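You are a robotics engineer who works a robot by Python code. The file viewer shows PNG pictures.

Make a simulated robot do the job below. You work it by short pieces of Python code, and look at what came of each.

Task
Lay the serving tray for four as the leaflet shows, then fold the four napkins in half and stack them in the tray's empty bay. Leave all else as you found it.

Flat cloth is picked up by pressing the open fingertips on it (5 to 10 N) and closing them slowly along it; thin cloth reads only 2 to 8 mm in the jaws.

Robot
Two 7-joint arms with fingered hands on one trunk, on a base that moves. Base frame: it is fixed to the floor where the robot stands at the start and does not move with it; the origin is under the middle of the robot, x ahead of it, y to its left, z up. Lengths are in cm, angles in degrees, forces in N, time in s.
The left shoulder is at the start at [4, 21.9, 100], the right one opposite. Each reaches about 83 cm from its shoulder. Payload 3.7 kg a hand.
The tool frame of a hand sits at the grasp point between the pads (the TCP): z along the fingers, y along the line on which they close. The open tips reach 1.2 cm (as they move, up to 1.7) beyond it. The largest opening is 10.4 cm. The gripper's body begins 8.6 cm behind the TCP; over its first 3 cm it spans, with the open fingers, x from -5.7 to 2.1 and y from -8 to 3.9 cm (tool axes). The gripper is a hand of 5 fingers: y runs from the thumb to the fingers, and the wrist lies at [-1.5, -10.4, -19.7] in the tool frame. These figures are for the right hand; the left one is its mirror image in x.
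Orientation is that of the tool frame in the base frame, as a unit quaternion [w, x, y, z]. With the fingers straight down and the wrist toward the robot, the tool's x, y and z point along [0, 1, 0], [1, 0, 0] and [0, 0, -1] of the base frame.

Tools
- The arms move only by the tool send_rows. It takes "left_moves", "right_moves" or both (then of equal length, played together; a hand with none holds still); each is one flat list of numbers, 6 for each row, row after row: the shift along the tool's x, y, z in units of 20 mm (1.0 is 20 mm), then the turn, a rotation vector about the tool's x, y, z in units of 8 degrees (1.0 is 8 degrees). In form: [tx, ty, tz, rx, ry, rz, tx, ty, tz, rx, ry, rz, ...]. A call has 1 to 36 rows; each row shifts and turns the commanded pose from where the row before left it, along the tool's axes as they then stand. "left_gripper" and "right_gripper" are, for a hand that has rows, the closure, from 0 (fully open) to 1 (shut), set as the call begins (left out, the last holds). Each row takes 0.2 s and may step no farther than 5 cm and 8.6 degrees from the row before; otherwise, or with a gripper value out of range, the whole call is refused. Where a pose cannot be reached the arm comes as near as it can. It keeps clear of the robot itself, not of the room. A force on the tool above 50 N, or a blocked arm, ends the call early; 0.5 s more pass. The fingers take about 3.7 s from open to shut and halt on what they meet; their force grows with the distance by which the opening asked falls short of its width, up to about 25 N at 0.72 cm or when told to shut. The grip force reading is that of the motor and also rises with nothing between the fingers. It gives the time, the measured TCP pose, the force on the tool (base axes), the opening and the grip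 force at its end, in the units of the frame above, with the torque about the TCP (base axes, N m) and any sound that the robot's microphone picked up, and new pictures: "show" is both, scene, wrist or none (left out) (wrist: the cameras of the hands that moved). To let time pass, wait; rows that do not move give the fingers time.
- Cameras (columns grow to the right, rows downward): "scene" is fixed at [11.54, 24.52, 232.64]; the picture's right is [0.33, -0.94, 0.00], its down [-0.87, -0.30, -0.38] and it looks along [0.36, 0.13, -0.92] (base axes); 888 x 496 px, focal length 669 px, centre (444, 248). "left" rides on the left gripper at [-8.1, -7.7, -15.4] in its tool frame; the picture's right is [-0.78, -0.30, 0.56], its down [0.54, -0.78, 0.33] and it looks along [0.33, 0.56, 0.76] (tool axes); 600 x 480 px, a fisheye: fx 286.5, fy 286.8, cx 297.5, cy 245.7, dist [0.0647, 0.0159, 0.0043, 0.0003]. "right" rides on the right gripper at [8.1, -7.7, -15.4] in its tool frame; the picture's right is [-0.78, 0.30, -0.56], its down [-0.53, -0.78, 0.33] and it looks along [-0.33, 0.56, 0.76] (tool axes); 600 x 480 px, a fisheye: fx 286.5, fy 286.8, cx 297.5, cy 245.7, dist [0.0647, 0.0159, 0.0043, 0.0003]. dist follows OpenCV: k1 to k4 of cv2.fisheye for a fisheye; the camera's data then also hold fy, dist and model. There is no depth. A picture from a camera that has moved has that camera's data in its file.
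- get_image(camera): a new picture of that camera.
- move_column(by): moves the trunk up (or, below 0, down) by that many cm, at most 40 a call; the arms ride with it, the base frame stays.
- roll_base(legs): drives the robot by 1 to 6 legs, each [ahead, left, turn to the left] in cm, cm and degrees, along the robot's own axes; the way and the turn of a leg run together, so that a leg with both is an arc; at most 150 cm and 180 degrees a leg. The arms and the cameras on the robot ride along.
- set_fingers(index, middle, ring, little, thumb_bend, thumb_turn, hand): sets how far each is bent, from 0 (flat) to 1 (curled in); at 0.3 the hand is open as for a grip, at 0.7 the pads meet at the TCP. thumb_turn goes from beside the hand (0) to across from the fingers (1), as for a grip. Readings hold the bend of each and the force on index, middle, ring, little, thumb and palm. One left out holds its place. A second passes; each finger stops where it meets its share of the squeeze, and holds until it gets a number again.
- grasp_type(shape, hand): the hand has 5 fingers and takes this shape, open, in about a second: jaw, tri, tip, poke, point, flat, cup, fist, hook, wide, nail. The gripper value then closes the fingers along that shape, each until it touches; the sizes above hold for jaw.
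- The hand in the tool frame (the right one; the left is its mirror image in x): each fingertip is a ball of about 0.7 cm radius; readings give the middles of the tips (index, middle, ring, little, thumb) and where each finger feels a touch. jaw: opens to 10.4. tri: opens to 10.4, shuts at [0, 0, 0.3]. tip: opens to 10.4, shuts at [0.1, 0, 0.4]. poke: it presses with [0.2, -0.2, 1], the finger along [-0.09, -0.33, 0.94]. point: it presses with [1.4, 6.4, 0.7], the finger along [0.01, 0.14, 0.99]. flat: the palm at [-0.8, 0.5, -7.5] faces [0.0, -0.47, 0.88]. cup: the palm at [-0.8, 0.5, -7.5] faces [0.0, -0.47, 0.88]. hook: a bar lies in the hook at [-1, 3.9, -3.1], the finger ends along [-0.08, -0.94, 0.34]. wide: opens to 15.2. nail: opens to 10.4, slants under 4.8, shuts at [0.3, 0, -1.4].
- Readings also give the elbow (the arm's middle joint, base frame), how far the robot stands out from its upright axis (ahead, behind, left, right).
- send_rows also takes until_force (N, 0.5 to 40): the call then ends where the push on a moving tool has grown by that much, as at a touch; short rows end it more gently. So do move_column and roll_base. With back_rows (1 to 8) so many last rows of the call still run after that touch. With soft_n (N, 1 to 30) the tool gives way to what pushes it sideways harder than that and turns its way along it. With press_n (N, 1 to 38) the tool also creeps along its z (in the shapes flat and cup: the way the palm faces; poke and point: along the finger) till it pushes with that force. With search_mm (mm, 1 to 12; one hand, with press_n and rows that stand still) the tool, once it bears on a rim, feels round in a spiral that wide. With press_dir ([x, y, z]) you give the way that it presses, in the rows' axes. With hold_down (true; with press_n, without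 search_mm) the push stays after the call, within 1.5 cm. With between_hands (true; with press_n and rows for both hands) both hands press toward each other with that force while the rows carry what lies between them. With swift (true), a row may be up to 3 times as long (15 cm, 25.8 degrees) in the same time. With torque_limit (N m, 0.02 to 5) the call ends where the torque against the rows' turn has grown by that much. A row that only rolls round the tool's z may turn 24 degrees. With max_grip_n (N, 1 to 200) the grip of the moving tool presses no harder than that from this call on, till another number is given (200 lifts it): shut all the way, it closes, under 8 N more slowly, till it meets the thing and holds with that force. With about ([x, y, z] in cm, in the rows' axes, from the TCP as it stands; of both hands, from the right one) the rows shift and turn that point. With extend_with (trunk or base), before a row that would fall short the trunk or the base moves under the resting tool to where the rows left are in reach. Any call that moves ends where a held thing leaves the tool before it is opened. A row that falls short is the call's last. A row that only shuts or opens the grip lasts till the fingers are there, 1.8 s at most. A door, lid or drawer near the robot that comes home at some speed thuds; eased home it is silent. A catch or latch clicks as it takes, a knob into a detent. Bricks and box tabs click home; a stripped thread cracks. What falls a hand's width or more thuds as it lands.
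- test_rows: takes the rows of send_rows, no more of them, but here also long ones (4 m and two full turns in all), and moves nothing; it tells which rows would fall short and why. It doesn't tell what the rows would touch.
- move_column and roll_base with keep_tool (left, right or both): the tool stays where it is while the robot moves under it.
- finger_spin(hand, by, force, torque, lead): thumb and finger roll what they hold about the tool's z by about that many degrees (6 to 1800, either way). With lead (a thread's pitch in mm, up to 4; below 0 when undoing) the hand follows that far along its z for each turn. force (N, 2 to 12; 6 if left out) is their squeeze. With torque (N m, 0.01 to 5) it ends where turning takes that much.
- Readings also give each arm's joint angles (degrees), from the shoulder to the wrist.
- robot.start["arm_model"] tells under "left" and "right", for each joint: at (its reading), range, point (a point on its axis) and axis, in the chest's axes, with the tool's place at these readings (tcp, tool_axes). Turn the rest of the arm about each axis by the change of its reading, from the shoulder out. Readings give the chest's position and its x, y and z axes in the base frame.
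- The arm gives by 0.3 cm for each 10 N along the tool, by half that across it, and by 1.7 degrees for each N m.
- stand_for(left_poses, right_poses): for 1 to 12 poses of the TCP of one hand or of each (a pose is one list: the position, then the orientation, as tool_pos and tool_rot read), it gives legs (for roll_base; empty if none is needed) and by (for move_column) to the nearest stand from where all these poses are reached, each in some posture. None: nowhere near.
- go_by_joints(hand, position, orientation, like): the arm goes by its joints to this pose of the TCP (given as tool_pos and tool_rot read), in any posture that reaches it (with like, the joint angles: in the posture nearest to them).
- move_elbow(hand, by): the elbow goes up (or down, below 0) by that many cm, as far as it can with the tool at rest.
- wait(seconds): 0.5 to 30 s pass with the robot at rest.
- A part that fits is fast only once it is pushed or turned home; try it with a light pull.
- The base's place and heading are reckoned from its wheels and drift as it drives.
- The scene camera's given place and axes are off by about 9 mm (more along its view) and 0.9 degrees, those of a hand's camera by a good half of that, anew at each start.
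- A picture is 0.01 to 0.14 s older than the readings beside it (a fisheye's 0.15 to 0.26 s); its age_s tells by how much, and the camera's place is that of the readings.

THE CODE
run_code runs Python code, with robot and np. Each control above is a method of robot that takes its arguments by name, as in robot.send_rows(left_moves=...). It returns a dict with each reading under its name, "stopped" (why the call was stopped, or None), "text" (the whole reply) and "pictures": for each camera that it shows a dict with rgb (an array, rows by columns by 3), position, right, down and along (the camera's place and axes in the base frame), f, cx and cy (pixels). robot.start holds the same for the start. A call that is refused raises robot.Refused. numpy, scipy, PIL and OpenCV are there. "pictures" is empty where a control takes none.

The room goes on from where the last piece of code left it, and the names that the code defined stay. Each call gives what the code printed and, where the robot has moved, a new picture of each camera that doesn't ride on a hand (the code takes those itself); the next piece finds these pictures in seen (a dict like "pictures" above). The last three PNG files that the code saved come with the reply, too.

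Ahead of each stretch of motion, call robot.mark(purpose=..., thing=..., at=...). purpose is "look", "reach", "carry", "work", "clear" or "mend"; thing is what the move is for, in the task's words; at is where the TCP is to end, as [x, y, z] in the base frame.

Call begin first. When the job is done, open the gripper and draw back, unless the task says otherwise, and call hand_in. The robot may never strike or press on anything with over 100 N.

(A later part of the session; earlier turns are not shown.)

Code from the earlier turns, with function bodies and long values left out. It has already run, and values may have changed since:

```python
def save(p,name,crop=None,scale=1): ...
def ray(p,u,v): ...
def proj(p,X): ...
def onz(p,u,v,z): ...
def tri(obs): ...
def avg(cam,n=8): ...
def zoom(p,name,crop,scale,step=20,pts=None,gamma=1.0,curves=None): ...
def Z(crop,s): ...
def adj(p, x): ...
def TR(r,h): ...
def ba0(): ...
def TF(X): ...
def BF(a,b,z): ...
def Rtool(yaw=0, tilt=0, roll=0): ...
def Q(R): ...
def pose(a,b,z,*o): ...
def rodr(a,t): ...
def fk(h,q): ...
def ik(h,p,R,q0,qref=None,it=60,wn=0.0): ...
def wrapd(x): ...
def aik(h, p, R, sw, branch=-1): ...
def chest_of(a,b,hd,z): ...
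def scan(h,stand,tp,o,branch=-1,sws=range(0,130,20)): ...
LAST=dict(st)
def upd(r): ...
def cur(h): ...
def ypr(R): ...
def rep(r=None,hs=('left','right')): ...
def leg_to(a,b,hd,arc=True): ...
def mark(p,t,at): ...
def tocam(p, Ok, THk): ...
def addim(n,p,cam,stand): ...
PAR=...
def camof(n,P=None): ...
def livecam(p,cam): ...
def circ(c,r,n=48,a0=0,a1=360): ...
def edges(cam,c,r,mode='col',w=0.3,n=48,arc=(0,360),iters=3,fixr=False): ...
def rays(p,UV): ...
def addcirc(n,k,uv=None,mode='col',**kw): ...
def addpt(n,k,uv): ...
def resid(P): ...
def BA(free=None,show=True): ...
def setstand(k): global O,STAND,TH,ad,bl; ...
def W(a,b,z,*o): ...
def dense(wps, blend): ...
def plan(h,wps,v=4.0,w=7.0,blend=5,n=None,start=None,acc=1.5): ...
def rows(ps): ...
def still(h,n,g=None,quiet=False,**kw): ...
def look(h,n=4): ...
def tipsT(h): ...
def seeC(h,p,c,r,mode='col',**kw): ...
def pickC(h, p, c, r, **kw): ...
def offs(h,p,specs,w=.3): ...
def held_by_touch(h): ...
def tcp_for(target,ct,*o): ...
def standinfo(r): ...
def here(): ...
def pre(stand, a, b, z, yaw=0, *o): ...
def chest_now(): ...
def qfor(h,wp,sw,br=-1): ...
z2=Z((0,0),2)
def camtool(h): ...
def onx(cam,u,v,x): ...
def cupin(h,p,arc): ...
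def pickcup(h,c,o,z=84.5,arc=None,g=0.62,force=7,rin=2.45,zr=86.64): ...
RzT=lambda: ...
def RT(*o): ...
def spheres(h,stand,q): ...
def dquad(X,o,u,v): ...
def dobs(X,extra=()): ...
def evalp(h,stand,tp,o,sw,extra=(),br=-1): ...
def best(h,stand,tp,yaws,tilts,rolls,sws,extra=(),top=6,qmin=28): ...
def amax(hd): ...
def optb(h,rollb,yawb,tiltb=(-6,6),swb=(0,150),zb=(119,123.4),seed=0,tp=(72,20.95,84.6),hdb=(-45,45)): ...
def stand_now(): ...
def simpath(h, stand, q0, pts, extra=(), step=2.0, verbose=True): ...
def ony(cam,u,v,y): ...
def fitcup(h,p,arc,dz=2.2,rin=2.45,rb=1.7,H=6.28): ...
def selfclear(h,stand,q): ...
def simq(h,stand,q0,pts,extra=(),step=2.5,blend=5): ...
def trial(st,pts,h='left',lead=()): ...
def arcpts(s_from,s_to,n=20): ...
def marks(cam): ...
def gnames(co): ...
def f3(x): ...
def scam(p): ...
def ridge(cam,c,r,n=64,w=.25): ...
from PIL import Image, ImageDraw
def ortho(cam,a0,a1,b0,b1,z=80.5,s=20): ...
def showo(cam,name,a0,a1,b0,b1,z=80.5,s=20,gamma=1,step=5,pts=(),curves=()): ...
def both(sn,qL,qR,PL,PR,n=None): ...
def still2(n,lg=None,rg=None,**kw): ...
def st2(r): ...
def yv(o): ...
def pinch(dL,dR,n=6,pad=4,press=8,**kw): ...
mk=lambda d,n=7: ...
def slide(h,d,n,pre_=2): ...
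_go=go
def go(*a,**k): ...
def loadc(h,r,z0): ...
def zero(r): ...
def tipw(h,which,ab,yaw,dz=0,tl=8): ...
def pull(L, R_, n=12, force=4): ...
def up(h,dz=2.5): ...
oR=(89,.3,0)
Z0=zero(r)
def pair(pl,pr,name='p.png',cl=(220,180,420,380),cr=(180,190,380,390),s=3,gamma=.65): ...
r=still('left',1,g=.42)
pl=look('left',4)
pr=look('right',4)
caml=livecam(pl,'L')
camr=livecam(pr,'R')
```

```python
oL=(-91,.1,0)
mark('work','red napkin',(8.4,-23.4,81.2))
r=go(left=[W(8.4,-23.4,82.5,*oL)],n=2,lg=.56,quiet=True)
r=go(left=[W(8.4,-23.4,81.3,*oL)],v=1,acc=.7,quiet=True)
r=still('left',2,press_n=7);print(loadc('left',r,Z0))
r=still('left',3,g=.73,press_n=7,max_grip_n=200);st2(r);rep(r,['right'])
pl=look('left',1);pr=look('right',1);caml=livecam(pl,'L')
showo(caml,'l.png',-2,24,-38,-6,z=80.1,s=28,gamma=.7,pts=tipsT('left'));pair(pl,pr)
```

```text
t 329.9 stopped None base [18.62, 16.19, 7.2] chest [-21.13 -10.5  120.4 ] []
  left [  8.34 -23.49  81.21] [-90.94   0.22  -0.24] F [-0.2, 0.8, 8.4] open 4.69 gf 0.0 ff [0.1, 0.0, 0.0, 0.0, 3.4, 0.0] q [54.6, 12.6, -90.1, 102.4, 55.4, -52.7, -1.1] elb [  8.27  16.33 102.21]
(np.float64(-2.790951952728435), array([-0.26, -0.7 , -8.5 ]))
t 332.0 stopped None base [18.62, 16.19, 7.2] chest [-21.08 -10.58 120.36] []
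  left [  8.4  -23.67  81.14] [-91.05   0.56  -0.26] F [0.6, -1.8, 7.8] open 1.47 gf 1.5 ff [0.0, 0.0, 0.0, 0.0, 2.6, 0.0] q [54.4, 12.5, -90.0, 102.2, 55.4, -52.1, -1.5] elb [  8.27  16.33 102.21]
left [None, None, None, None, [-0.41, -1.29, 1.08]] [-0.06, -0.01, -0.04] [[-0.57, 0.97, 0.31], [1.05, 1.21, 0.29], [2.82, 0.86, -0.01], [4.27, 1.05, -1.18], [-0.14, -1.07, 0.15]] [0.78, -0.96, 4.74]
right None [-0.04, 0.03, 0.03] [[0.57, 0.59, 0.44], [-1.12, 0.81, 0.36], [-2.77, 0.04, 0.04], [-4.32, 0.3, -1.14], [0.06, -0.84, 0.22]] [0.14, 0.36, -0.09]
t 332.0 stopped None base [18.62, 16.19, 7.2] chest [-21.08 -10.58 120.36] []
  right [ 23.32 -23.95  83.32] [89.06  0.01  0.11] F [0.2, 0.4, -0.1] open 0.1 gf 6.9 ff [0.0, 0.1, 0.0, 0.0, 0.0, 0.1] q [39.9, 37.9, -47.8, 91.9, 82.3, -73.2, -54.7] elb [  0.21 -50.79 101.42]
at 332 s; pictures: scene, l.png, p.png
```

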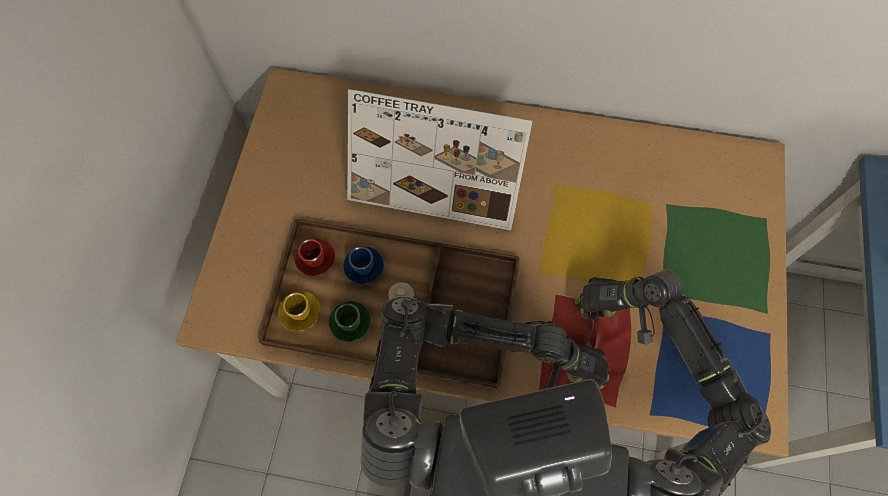

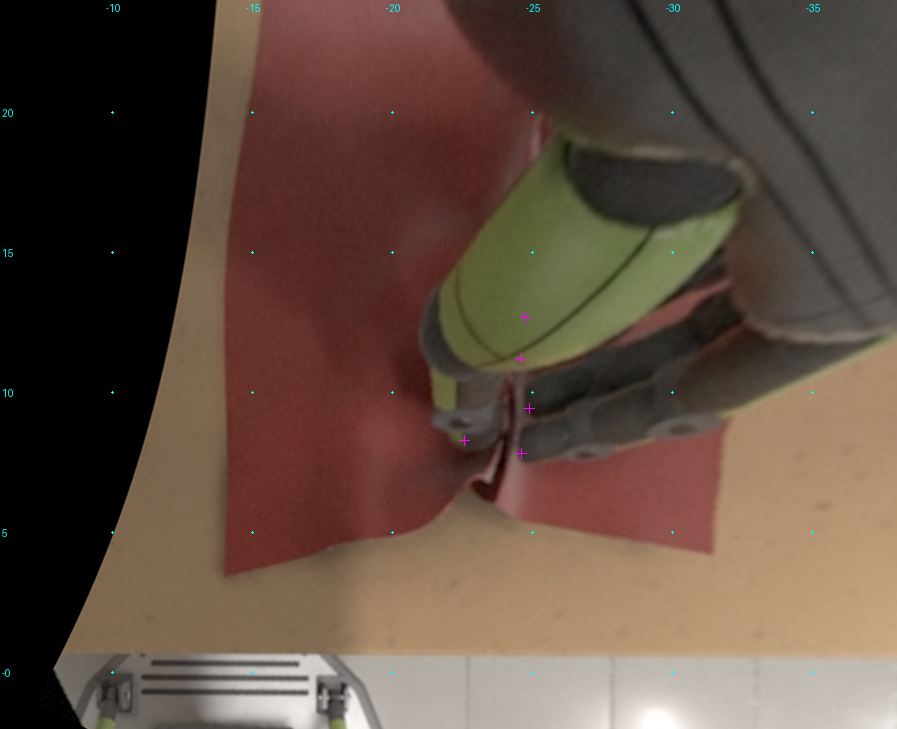

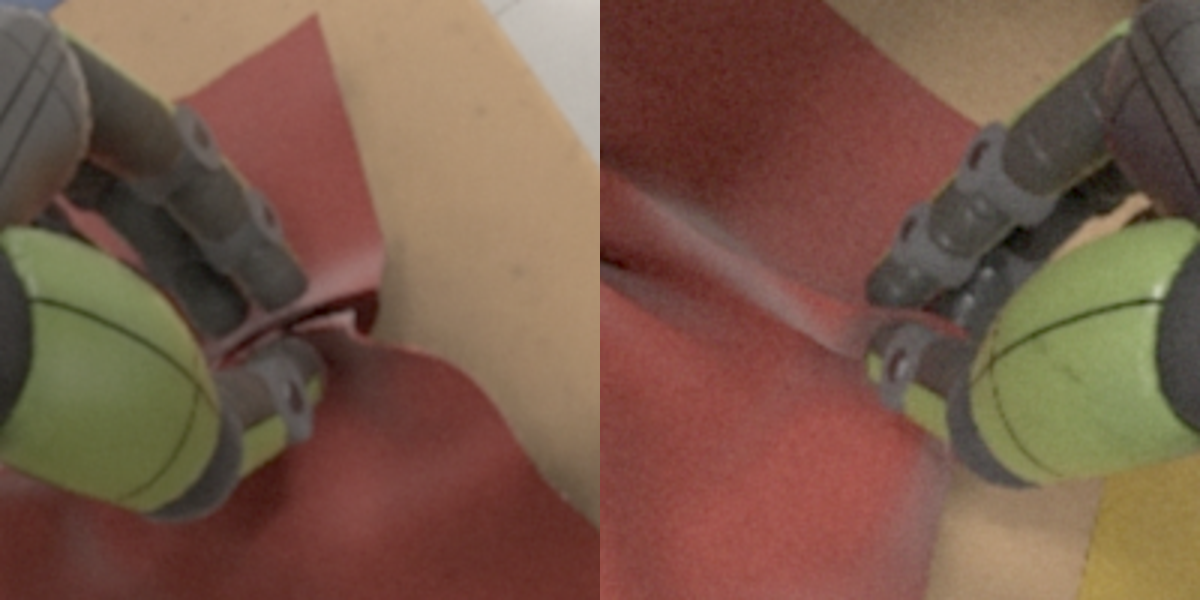

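```python
r=still('left',2,g=1.0,press_n=3,max_grip_n=6)
mark('carry','red napkin',(8.4,-23.6,95))
TL=TF(cur('left')[0]);TRr=TF(cur('right')[0])
r=_go(left=[W(TL[0],TL[1],86.5,*oL)],right=[W(TRr[0]+.2,TRr[1],87,*oR)],v=1,acc=.4,max_grip_n=6);st2(r)
pl=look('left',1);pr=look('right',1);pair(pl,pr,cl=(200,160,500,460),cr=(100,160,400,460),s=2)
```

```text
t 332.9 stopped None base [18.62, 16.19, 7.2] chest [-21.07 -10.61 120.35] []
  left [  8.42 -23.62  81.19] [-91.05   0.56  -0.26] F [0.6, -2.4, 4.2] open 0.94 gf 6.4 ff [0.0, 0.0, 0.1, 0.1, 0.0, 0.1] q [54.5, 12.6, -90.0, 102.3, 55.6, -52.3, -1.5] elb [  8.27  16.33 102.21]
t 334.9 stopped None base [18.62, 16.19, 7.2] chest [-21.03 -10.57 120.35] []
  left [  8.36 -23.47  86.33] [-90.94  -0.57   0.03] F [-0.1, 0.1, -0.3] open 0.28 gf 6.0 ff [0.1, 0.0, 0.1, 0.0, 0.0, 0.1] q [59.2, 12.2, -86.7, 107.9, 58.3, -59.1, 2.8] elb [  9.76  16.16 104.4 ]
  right [ 23.48 -23.92  86.98] [89.06  0.01  0.11] F [0.1, 0.5, -0.1] open 0.0 gf 6.1 ff [0.1, 0.0, 0.1, 0.1, 0.0, 0.0] q [42.9, 38.9, -46.5, 95.1, 83.8, -76.6, -50.9] elb [  0.96 -51.17 102.61]
left None [-0.02, -0.01, -0.01] [[-0.59, 0.74, 0.43], [1.08, 0.68, 0.35], [2.85, 0.18, 0.09], [4.31, 0.26, -1.15], [0.07, -0.79, 0.26]] None
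right None [-0.07, 0.01, 0.03] [[0.74, 0.54, 0.54], [-1.08, 0.72, 0.47], [-2.77, 0.04, 0.04], [-4.3, 0.16, -1.18], [0.0, -0.93, 0.33]] None
at 335 s; pictures: scene, p.png
```

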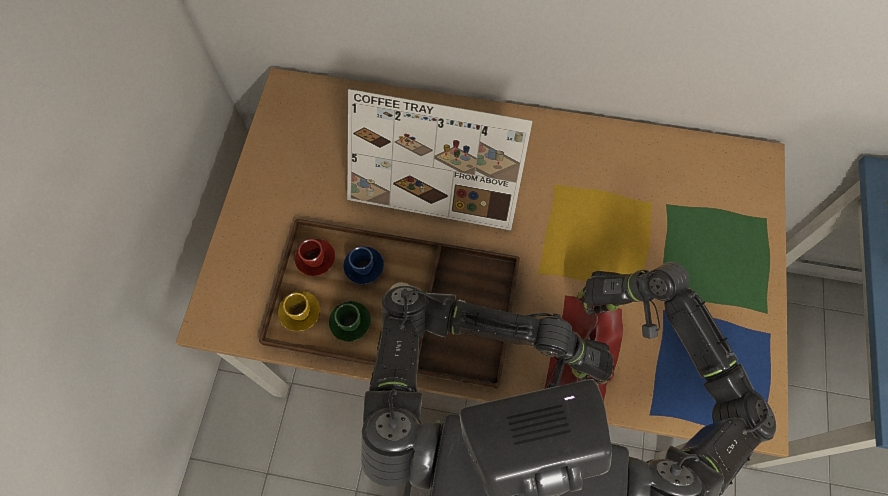

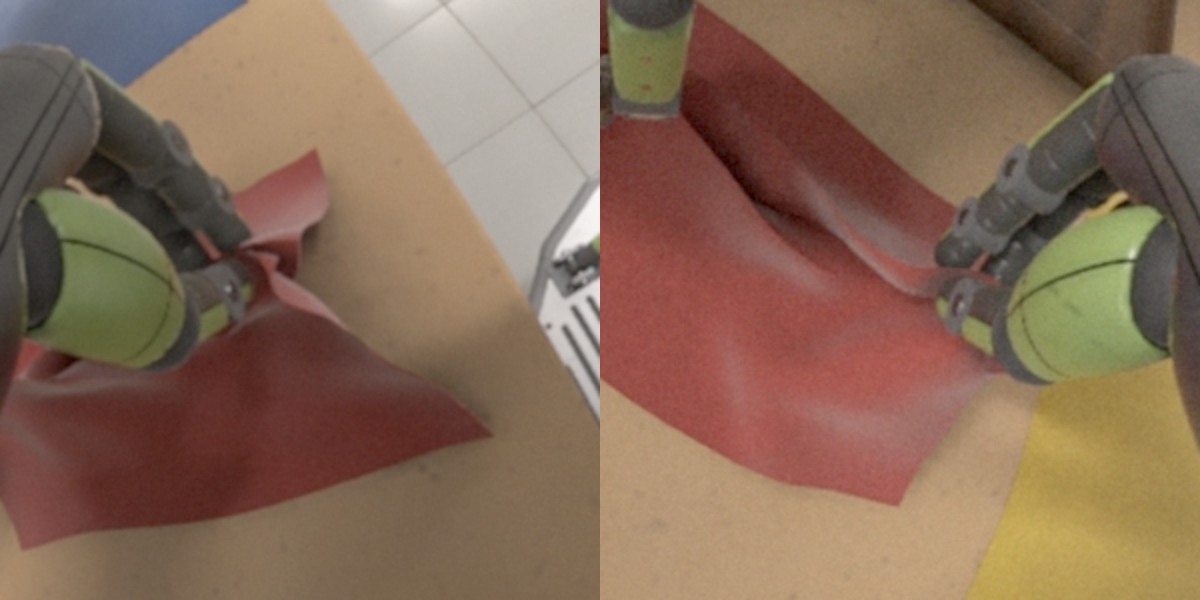

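```python
oL=(-90,0,0);oR=(90,0,0)
r=_go(left=[W(8.6,-22,93,*oL),W(9.6,-19,96,*oL)],right=[W(24.6,-22.6,93.5,*oR),W(26.1,-19.6,96.5,*oR)],v=2,acc=.6,blend=2);st2(r)
pl=look('left',1);pr=look('right',1);save(pl,'l.png',scale=2);save(pr,'r.png',scale=2)
ps=avg('scene',3);zoom(ps,'s.png',(480,240,680,420),5,gamma=.7)
```

```text
t 337.3 stopped None base [18.62, 16.19, 7.2] chest [-21.01 -10.5  120.38] []
  left [  9.59 -18.96  96.01] [-90.02   0.1   -0.24] F [1.0, 0.2, -0.1] open 0.28 gf 5.7 ff [0.0, 0.0, 0.0, 0.0, 0.1, 0.0] q [67.8, 19.5, -77.1, 118.3, 70.7, -67.0, 4.7] elb [ 11.2  20.2 109.3]
  right [ 26.09 -19.59  96.55] [89.98  0.1  -0.24] F [-0.9, 0.4, -0.3] open 0.0 gf 5.8 ff [0.0, 0.0, 0.0, 0.0, 0.1, 0.1] q [55.9, 31.6, -46.1, 93.2, 85.8, -85.4, -41.9] elb [  6.34 -47.86 106.  ]
left None [-0.02, 0.0, -0.02] [[-0.59, 0.74, 0.43], [1.08, 0.68, 0.35], [2.85, 0.18, 0.09], [4.31, 0.26, -1.15], [0.07, -0.79, 0.26]] None
right None [-0.04, 0.03, 0.01] [[0.74, 0.54, 0.54], [-1.08, 0.72, 0.47], [-2.86, -0.08, -0.02], [-4.3, 0.16, -1.18], [0.0, -0.93, 0.33]] None
at 338 s; pictures: scene, l.png, r.png, s.png
```

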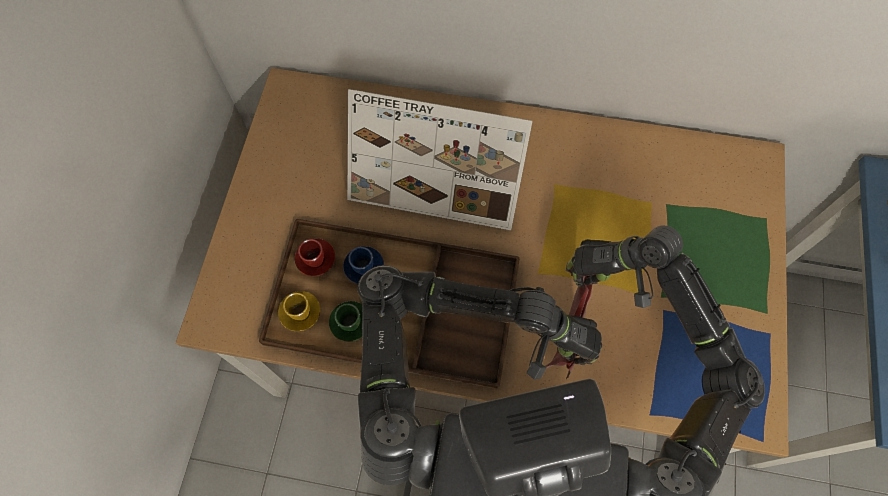

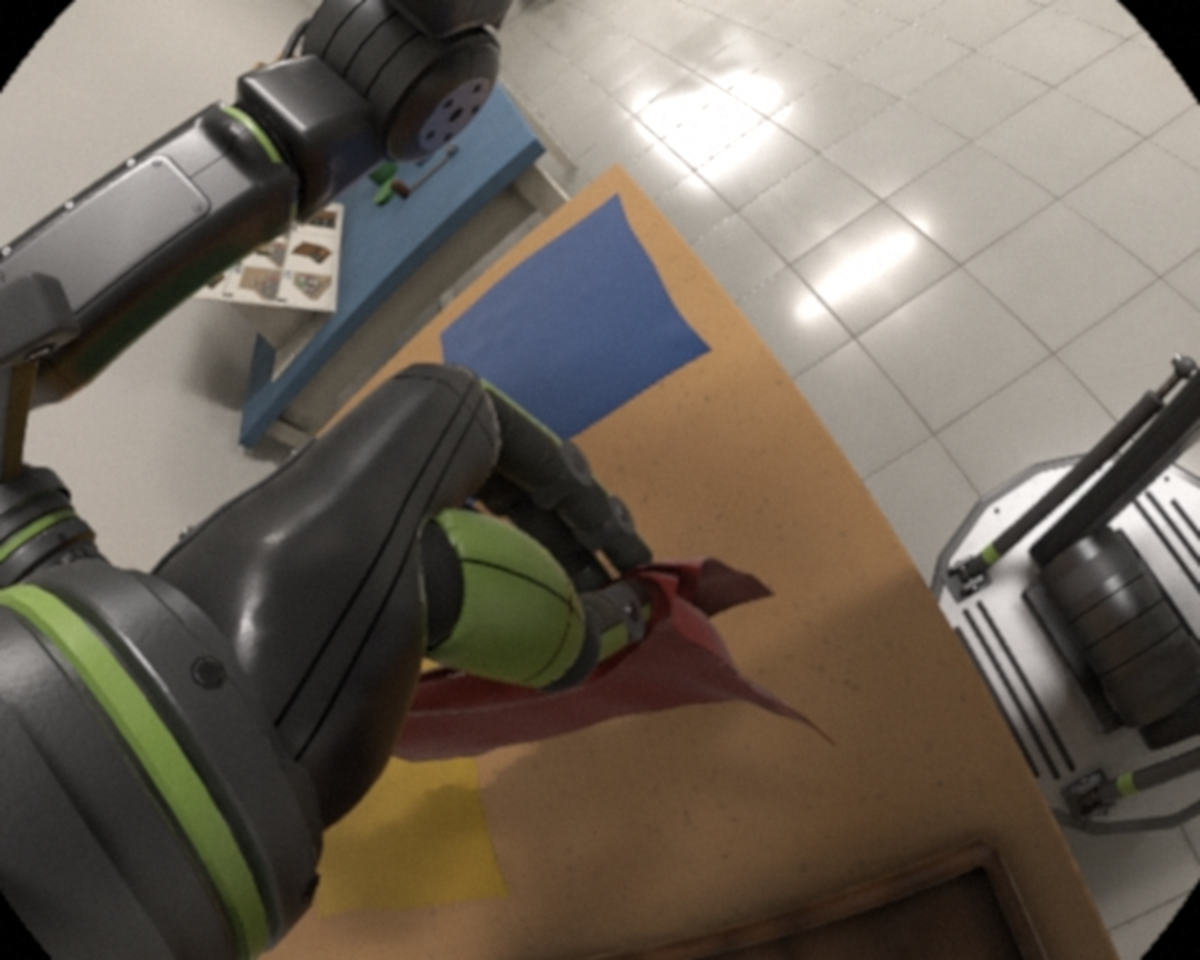

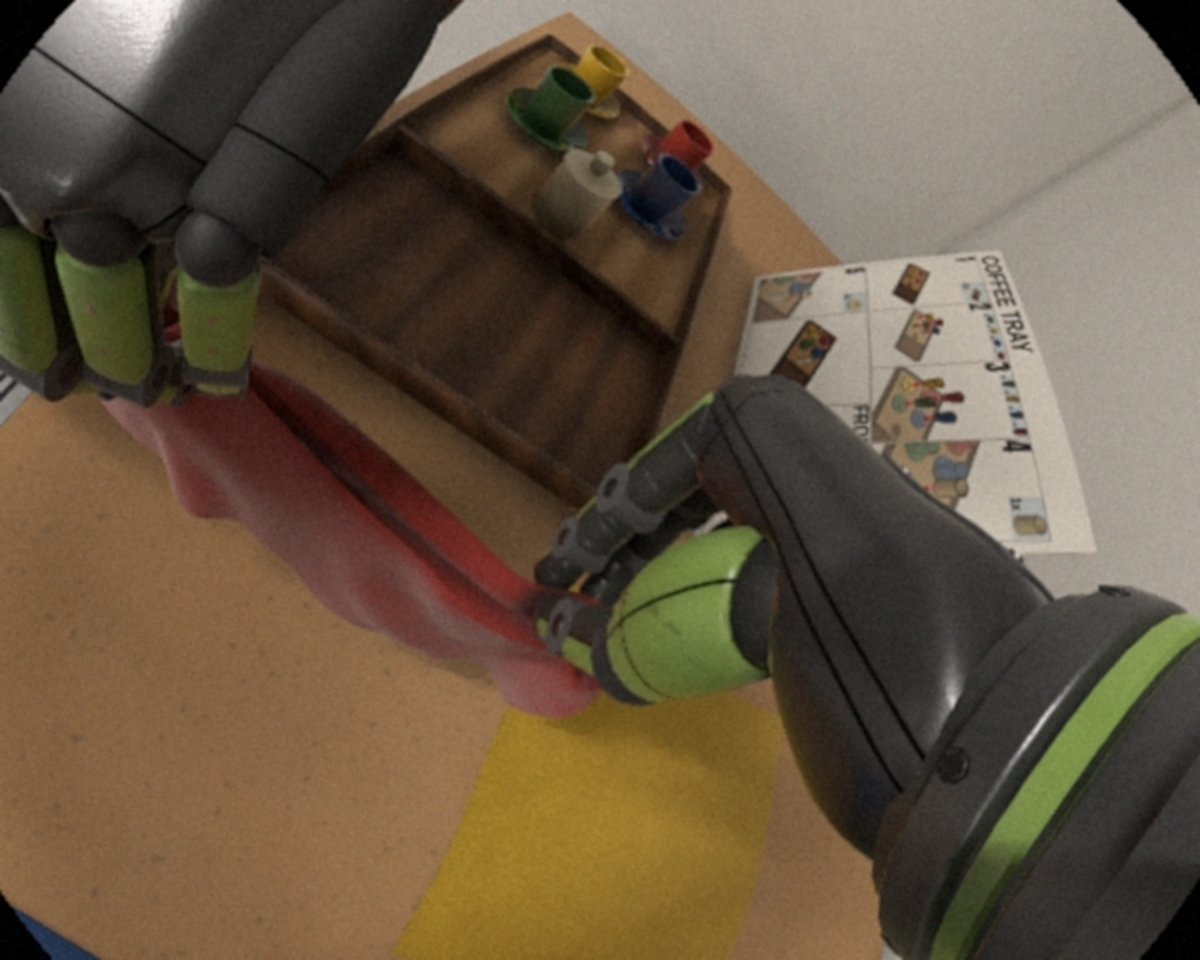

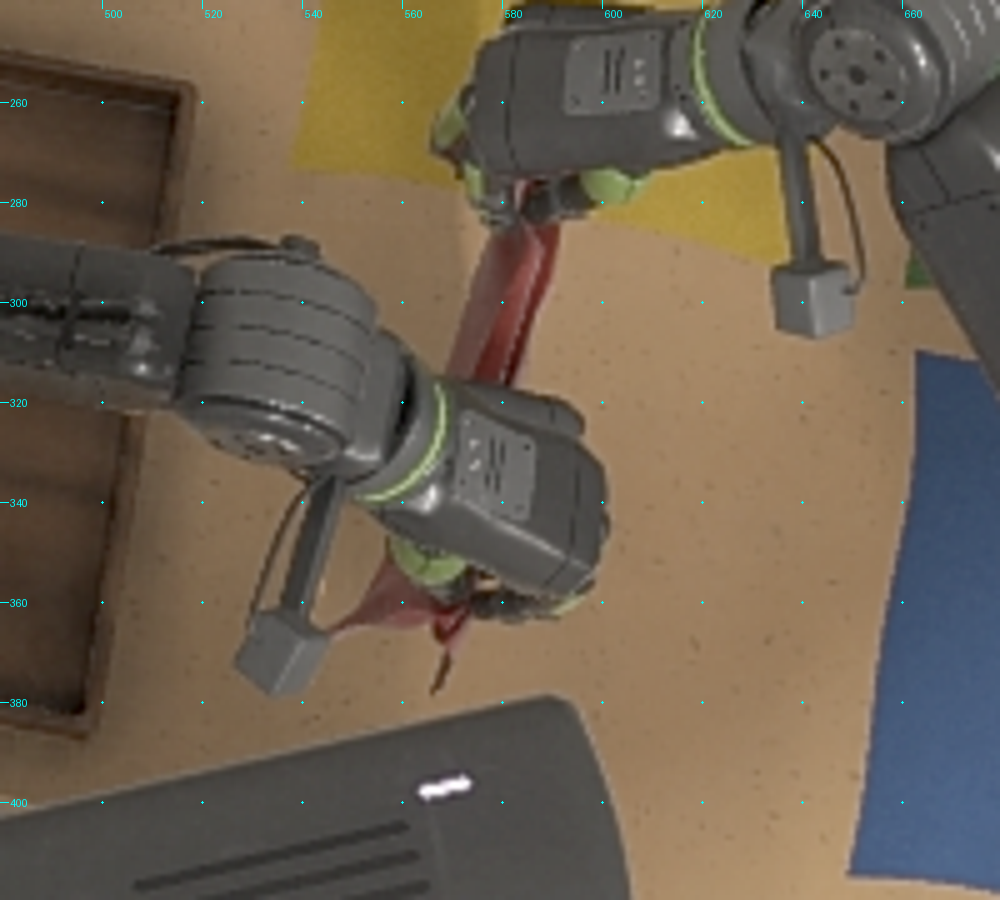

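```python
mark('carry','red napkin',(10,8,82.6))
r=_go(left=[W(9.7,-18.5,90.2,*oL)],right=[W(26.0,-19.1,90.6,*oR)],v=2,acc=.8)
if not r['stopped']:
    r=upd(robot.roll_base(legs=[leg_to(-21.5,0,0)]));rep(r)
pl=look('left',1);pr=look('right',1);save(pl,'l.png',scale=2);save(pr,'r.png',scale=2)
ps=avg('scene',3);zoom(ps,'s.png',(420,240,620,420),5,gamma=.7)
```

```text
t 340.1 stopped None base [18.62, 16.19, 7.2] chest [-21.02 -10.5  120.38] []
  left [  9.8  -18.48  90.15] [-90.02  -0.11   0.12] F [0.3, 0.1, 0.0] open 0.28 gf 6.1 ff [0.1, 0.1, 0.1, 0.1, 0.1, 0.0] q [61.6, 21.3, -81.6, 115.8, 64.4, -62.0, 0.7] elb [  9.5   21.13 106.29]
  right [ 26.02 -19.12  90.52] [89.98  0.22 -0.13] F [0.0, 0.4, 0.0] open 0.0 gf 6.1 ff [0.0, 0.1, 0.0, 0.0, 0.0, 0.0] q [50.2, 30.7, -48.2, 90.5, 82.2, -80.1, -46.7] elb [  5.   -47.37 103.49]
t 341.9 stopped None base [17.46, 26.72, 7.4] chest [-20.97   0.16 120.37] []
  left [ 9.86 -7.76 90.18] [-89.91   0.01   0.11] F [0.2, 0.2, -0.2] open 0.28 gf 6.2 ff [0.0, 0.0, 0.0, 0.0, 0.0, 0.0] q [61.6, 21.3, -81.5, 115.8, 64.4, -62.0, 0.7] elb [  9.54  31.71 106.29]
  right [26.09 -8.38 90.58] [90.09  0.11 -0.12] F [-0.2, 0.3, -0.2] open 0.0 gf 6.2 ff [0.0, 0.0, 0.0, 0.1, 0.0, 0.0] q [50.2, 30.7, -48.2, 90.5, 82.2, -80.1, -46.6] elb [  5.03 -36.69 103.49]
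at 343 s; pictures: scene, l.png, r.png, s.png
```

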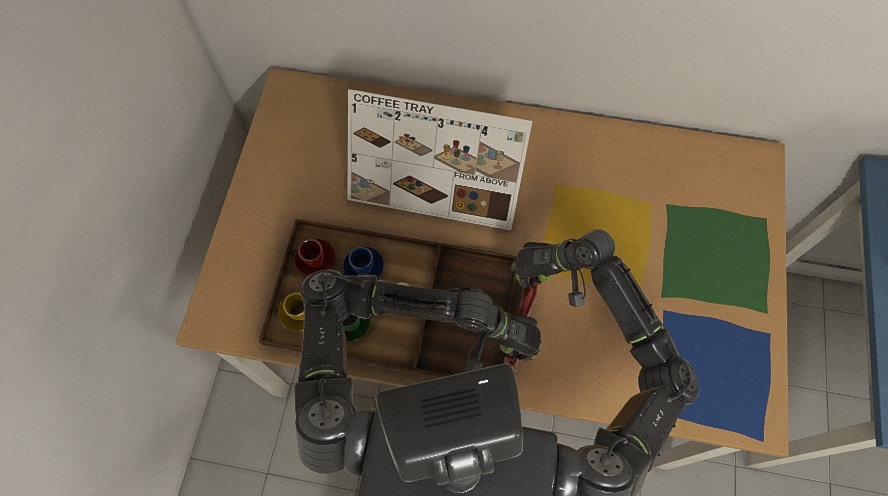

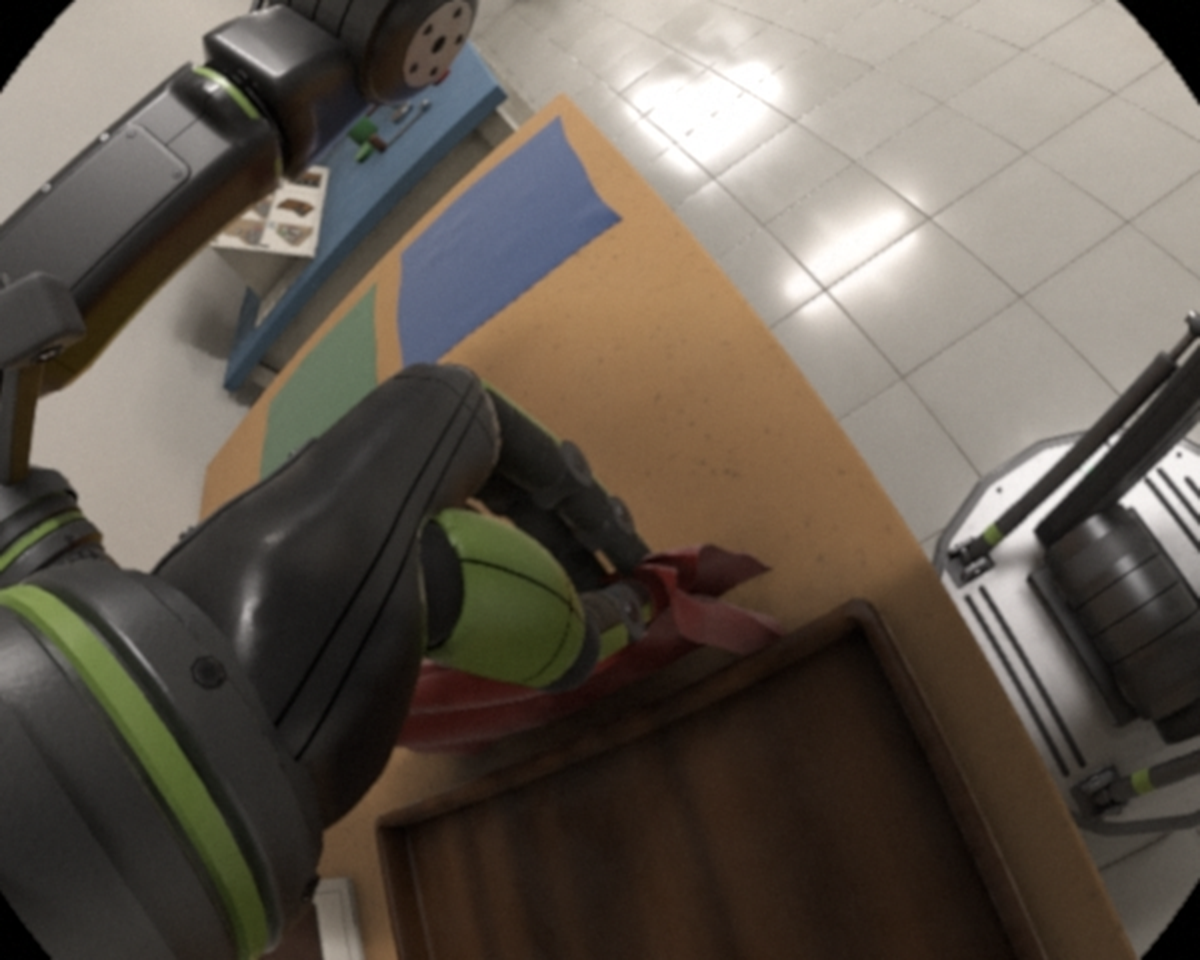

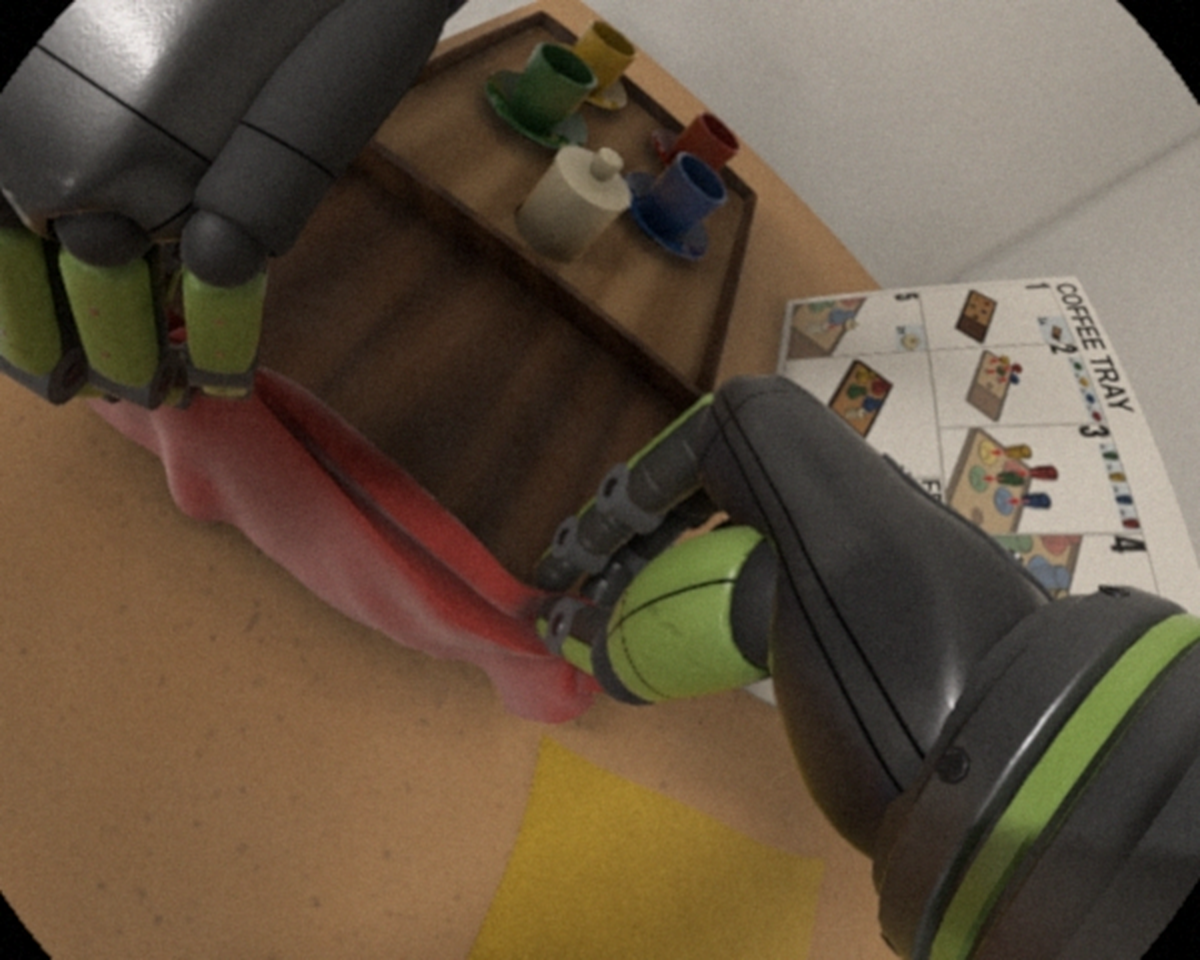

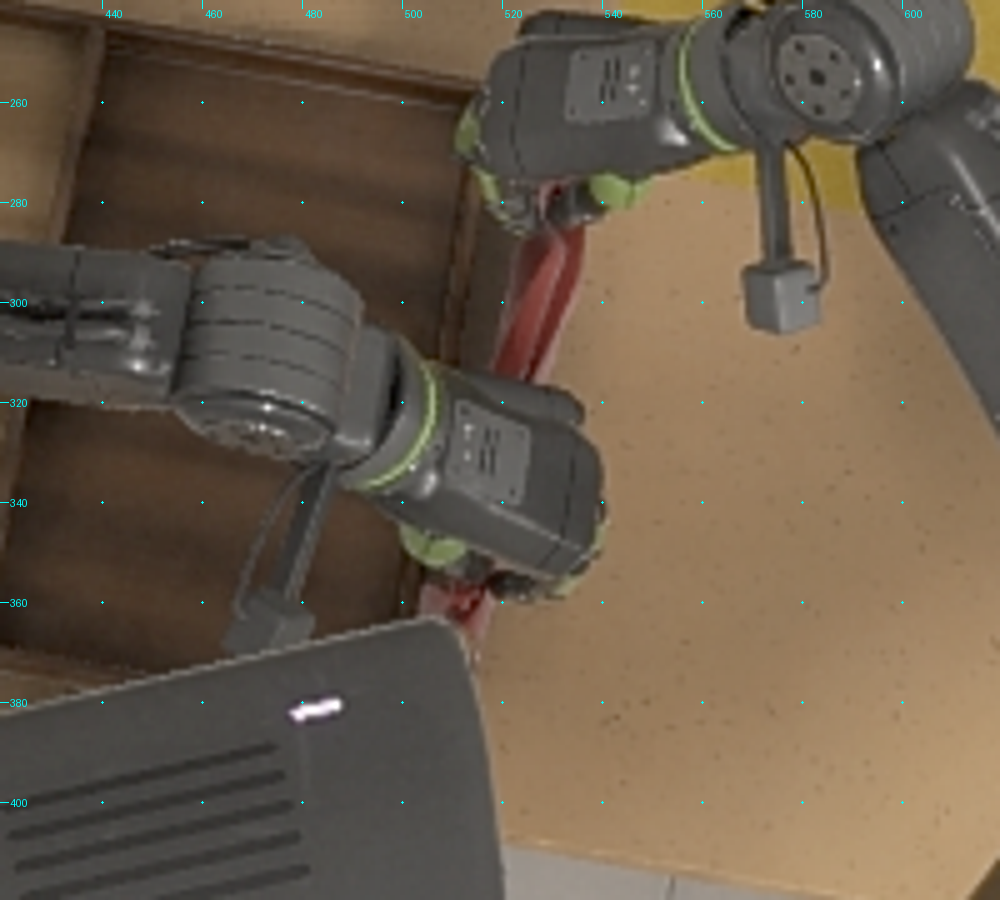

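```python
caml=livecam(pl,'L');camr=livecam(pr,'R')
print('tray corners L',onz(caml,*z2(864,600),82.7),onz(caml,*z2(378,820),82.7),' yellow NL R',onz(camr,*z2(545,738),80.25),PAR['PyNL'],'knob',onz(camr,*z2(607,158),89.0))
PL=[(10.1,-3,86.8,-90,4,0),(10.2,3,84.9,-90,9,0),(10.2,8.3,82.9,-90,12,0)];PR=[(26.4,-3.6,87.1,90,-4,0),(26.5,2.4,85.1,90,-9,0),(26.5,7.7,83.0,90,-12,0)]
both(stand_now(),LAST['left_joint angles'],LAST['right_joint angles'],PL,PR)
r=_go(left=[W(*p) for p in PL],right=[W(*p) for p in PR],v=1.6,acc=.5,blend=3);st2(r)
pl=look('left',2);pr=look('right',2);save(pl,'l.png',scale=2);save(pr,'r.png',scale=2)
ps=avg('scene',3);zoom(ps,'s.png',(370,220,570,400),5,gamma=.7)
```

```text
tray corners L [ 3.77 -5.13 82.7 ] [35.16 -5.51 82.7 ]  yellow NL R [ 32.2  -11.42  80.25] [ 31.83 -11.02  80.47] knob [18.71 18.82 89.  ]
   L q[47, 56, -81, 117, 91, -36, -47] marg 24 err 0.0 self 7.8 dq 9 
   R q[55, 2, -64, 67, 63, -75, -37] marg 25 err 0.0 self 14.5 dq 5 arms 7.5
t 347.0 stopped None base [17.46, 26.71, 7.4] chest [-21.01   0.31 120.38] []
  left [10.18  8.22 82.88] [-90.    11.85   0.16] F [0.3, -0.3, -0.3] open 0.28 gf 6.0 ff [0.0, 0.1, 0.0, 0.0, 0.0, 0.0] q [46.4, 55.5, -79.8, 117.6, 89.5, -37.5, -46.0] elb [ -2.77  47.11 107.2 ]
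  right [26.5   7.62 83.  ] [ 90.12 -11.86  -0.15] F [0.1, 0.3, 0.0] open 0.0 gf 5.9 ff [0.1, 0.0, 0.0, 0.0, 0.0, 0.0] q [55.1, 2.5, -63.0, 67.2, 63.1, -75.5, -37.6] elb [  9.26 -21.41 103.02]
left None [0.01, 0.02, -0.03] [[-0.59, 0.74, 0.43], [1.08, 0.68, 0.35], [2.85, 0.18, 0.09], [4.31, 0.26, -1.15], [0.07, -0.79, 0.26]] None
right None [-0.03, 0.06, 0.06] [[0.74, 0.54, 0.54], [-1.08, 0.72, 0.47], [-2.86, -0.08, -0.02], [-4.3, 0.16, -1.18], [0.0, -0.93, 0.33]] None
at 347 s; pictures: scene, l.png, r.png, s.png
```

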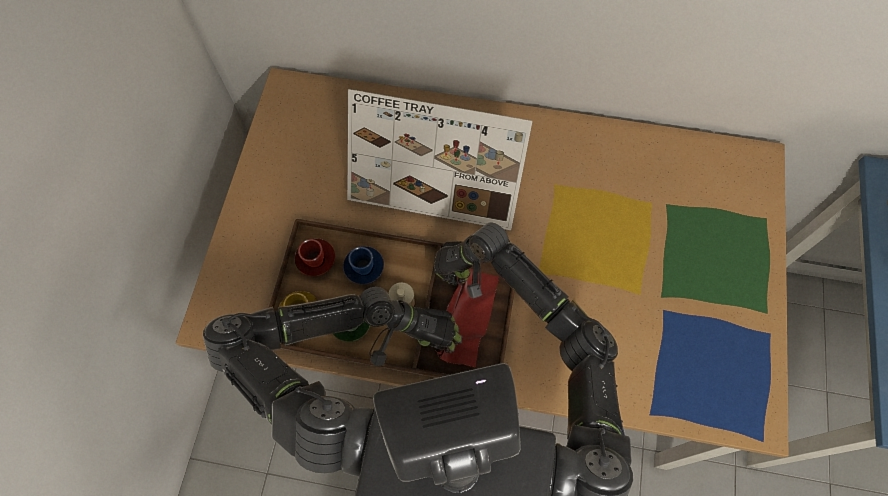

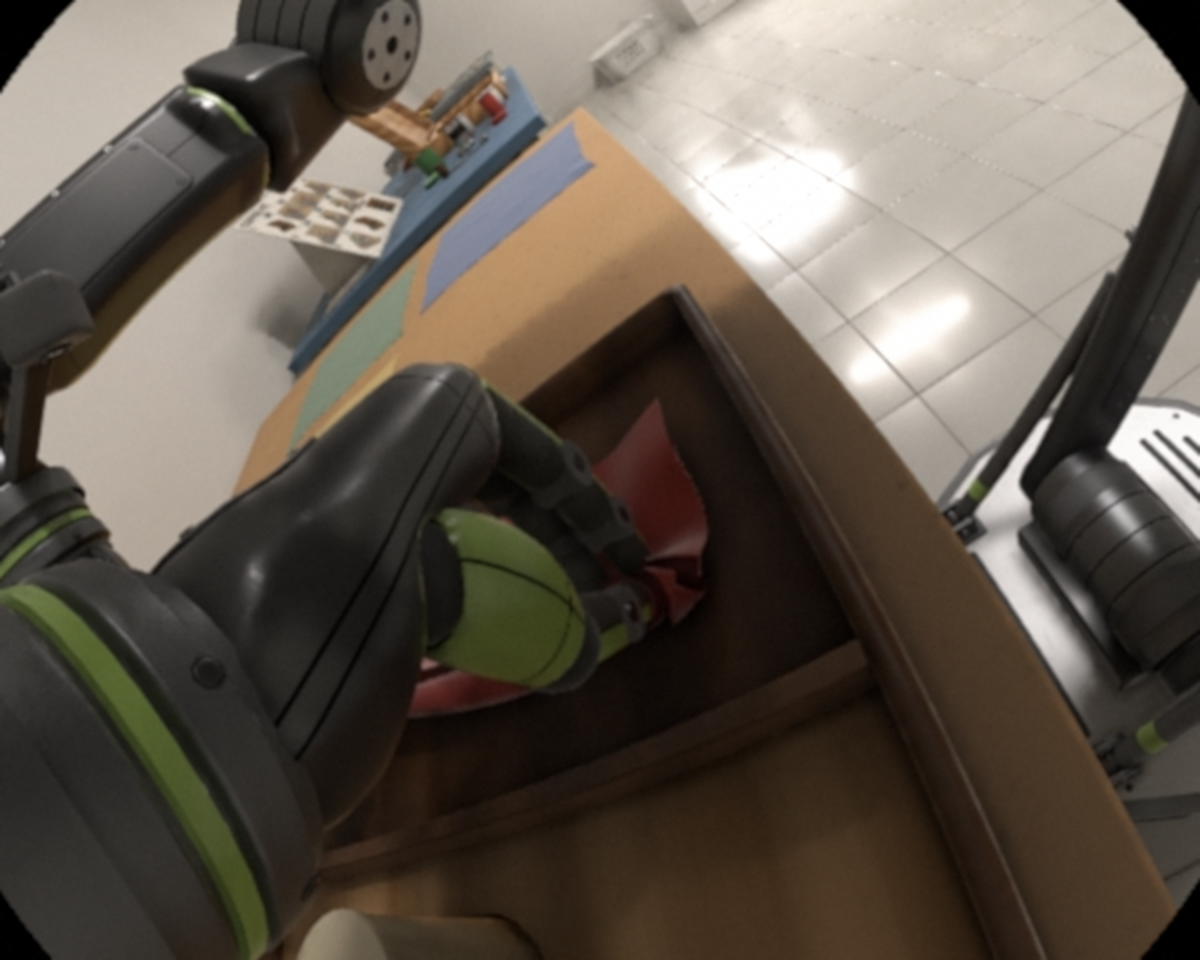

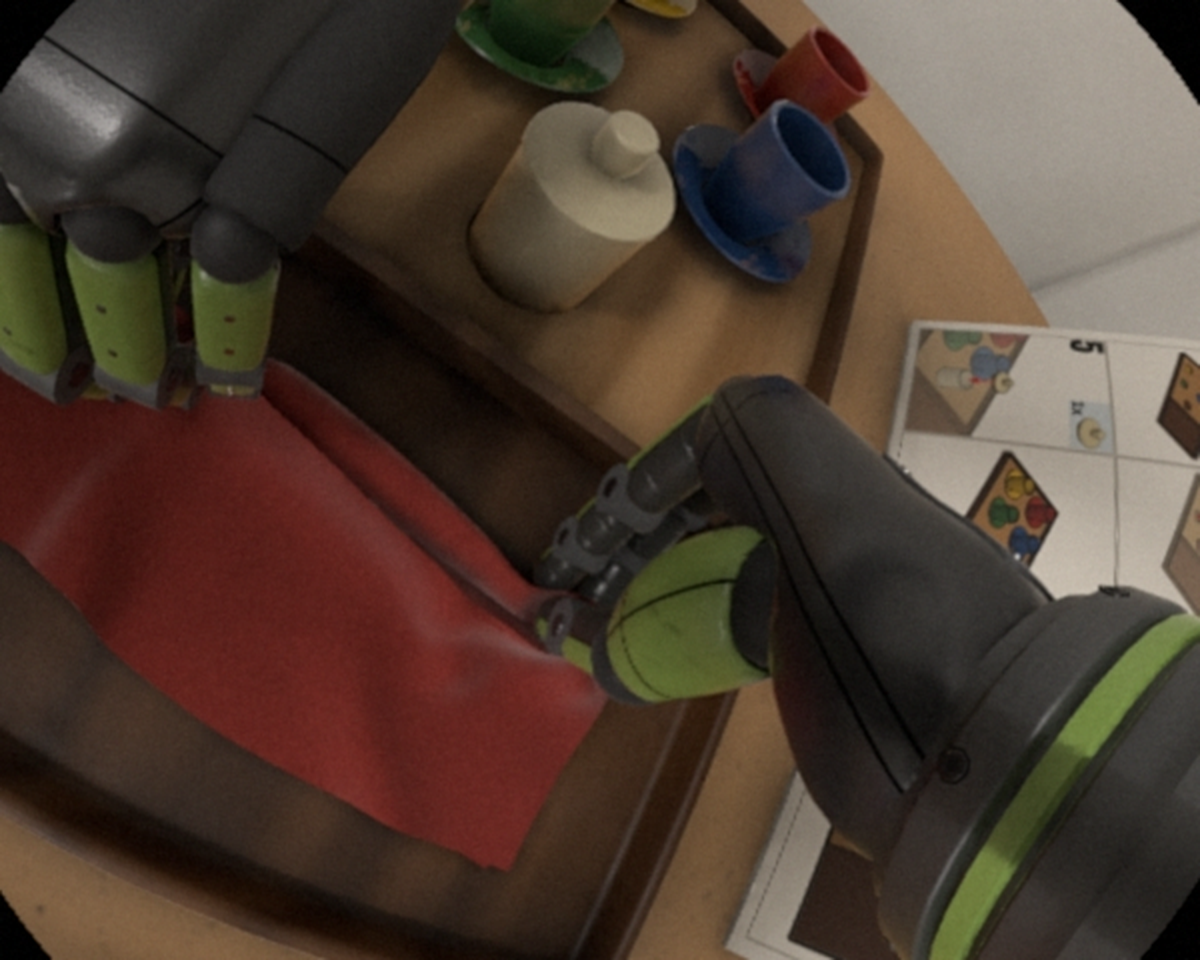

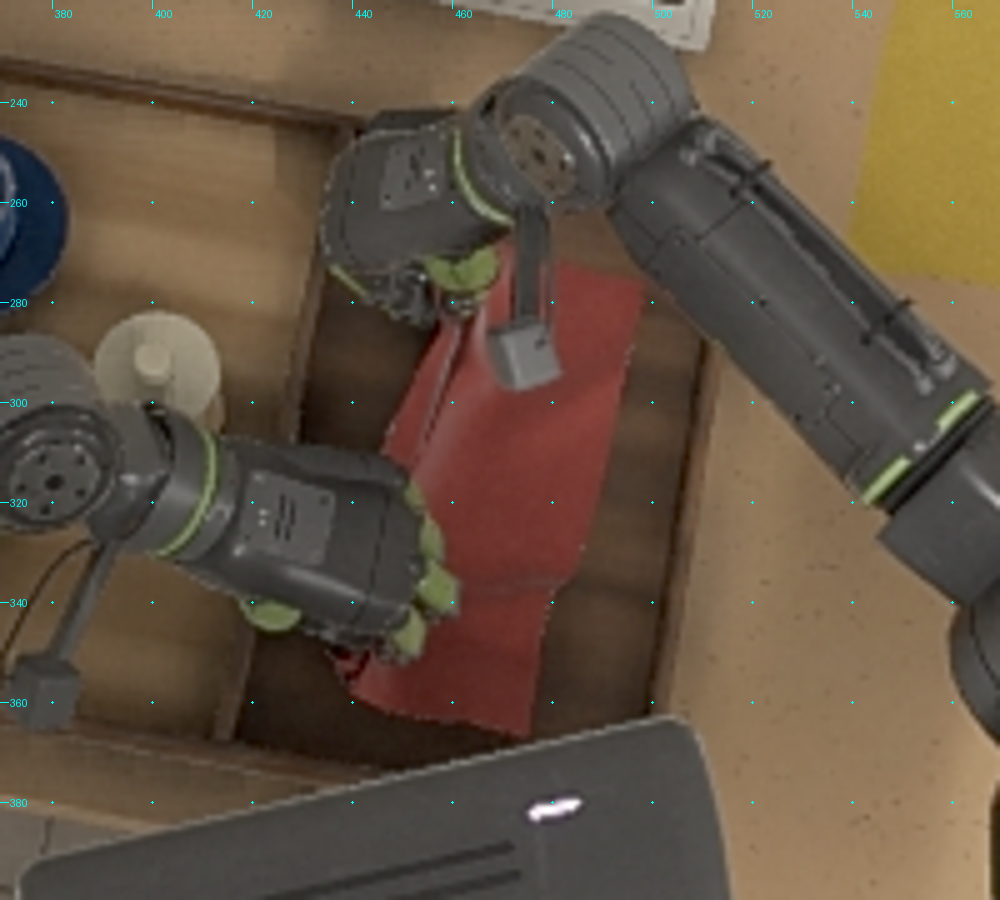

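```python
import inspect
print(cur('left'),cur('right'))
```

```text
(array([47.63, 38.79, 82.88]), array([[ 0.99,  0.13,  0.03],
       [ 0.13, -0.97, -0.2 ],
       [ 0.  ,  0.21, -0.98]])) (array([63.89, 40.29, 83.  ]), array([[-0.99, -0.13,  0.03],
       [-0.13,  0.97, -0.2 ],
       [-0.  , -0.21, -0.98]]))
at 347 s; pictures: none, as the robot has not moved
```

```python
pl=look('left');pr=look('right');ps=avg('scene',4)
showo(scam(ps),'s.png',-2,62,-70,25,z=80.6,s=12,gamma=.8)
Image.fromarray(np.hstack([np.asarray(pl['rgb']).astype(np.uint8),np.asarray(pr['rgb']).astype(np.uint8)])).save('h.png')
pair(pl,pr)
rep()
```

```text
t 347.0 stopped None base [17.46, 26.71, 7.4] chest [-21.01   0.31 120.38] []
  left [10.18  8.22 82.88] [-90.    11.85   0.16] F [0.3, -0.3, -0.3] open 0.28 gf 6.0 ff [0.0, 0.1, 0.0, 0.0, 0.0, 0.0] q [46.4, 55.5, -79.8, 117.6, 89.5, -37.5, -46.0] elb [ -2.77  47.11 107.2 ]
  right [26.5   7.62 83.  ] [ 90.12 -11.86  -0.15] F [0.1, 0.3, 0.0] open 0.0 gf 5.9 ff [0.1, 0.0, 0.0, 0.0, 0.0, 0.0] q [55.1, 2.5, -63.0, 67.2, 63.1, -75.5, -37.6] elb [  9.26 -21.41 103.02]
at 347 s; pictures: s.png, h.png, p.png
```

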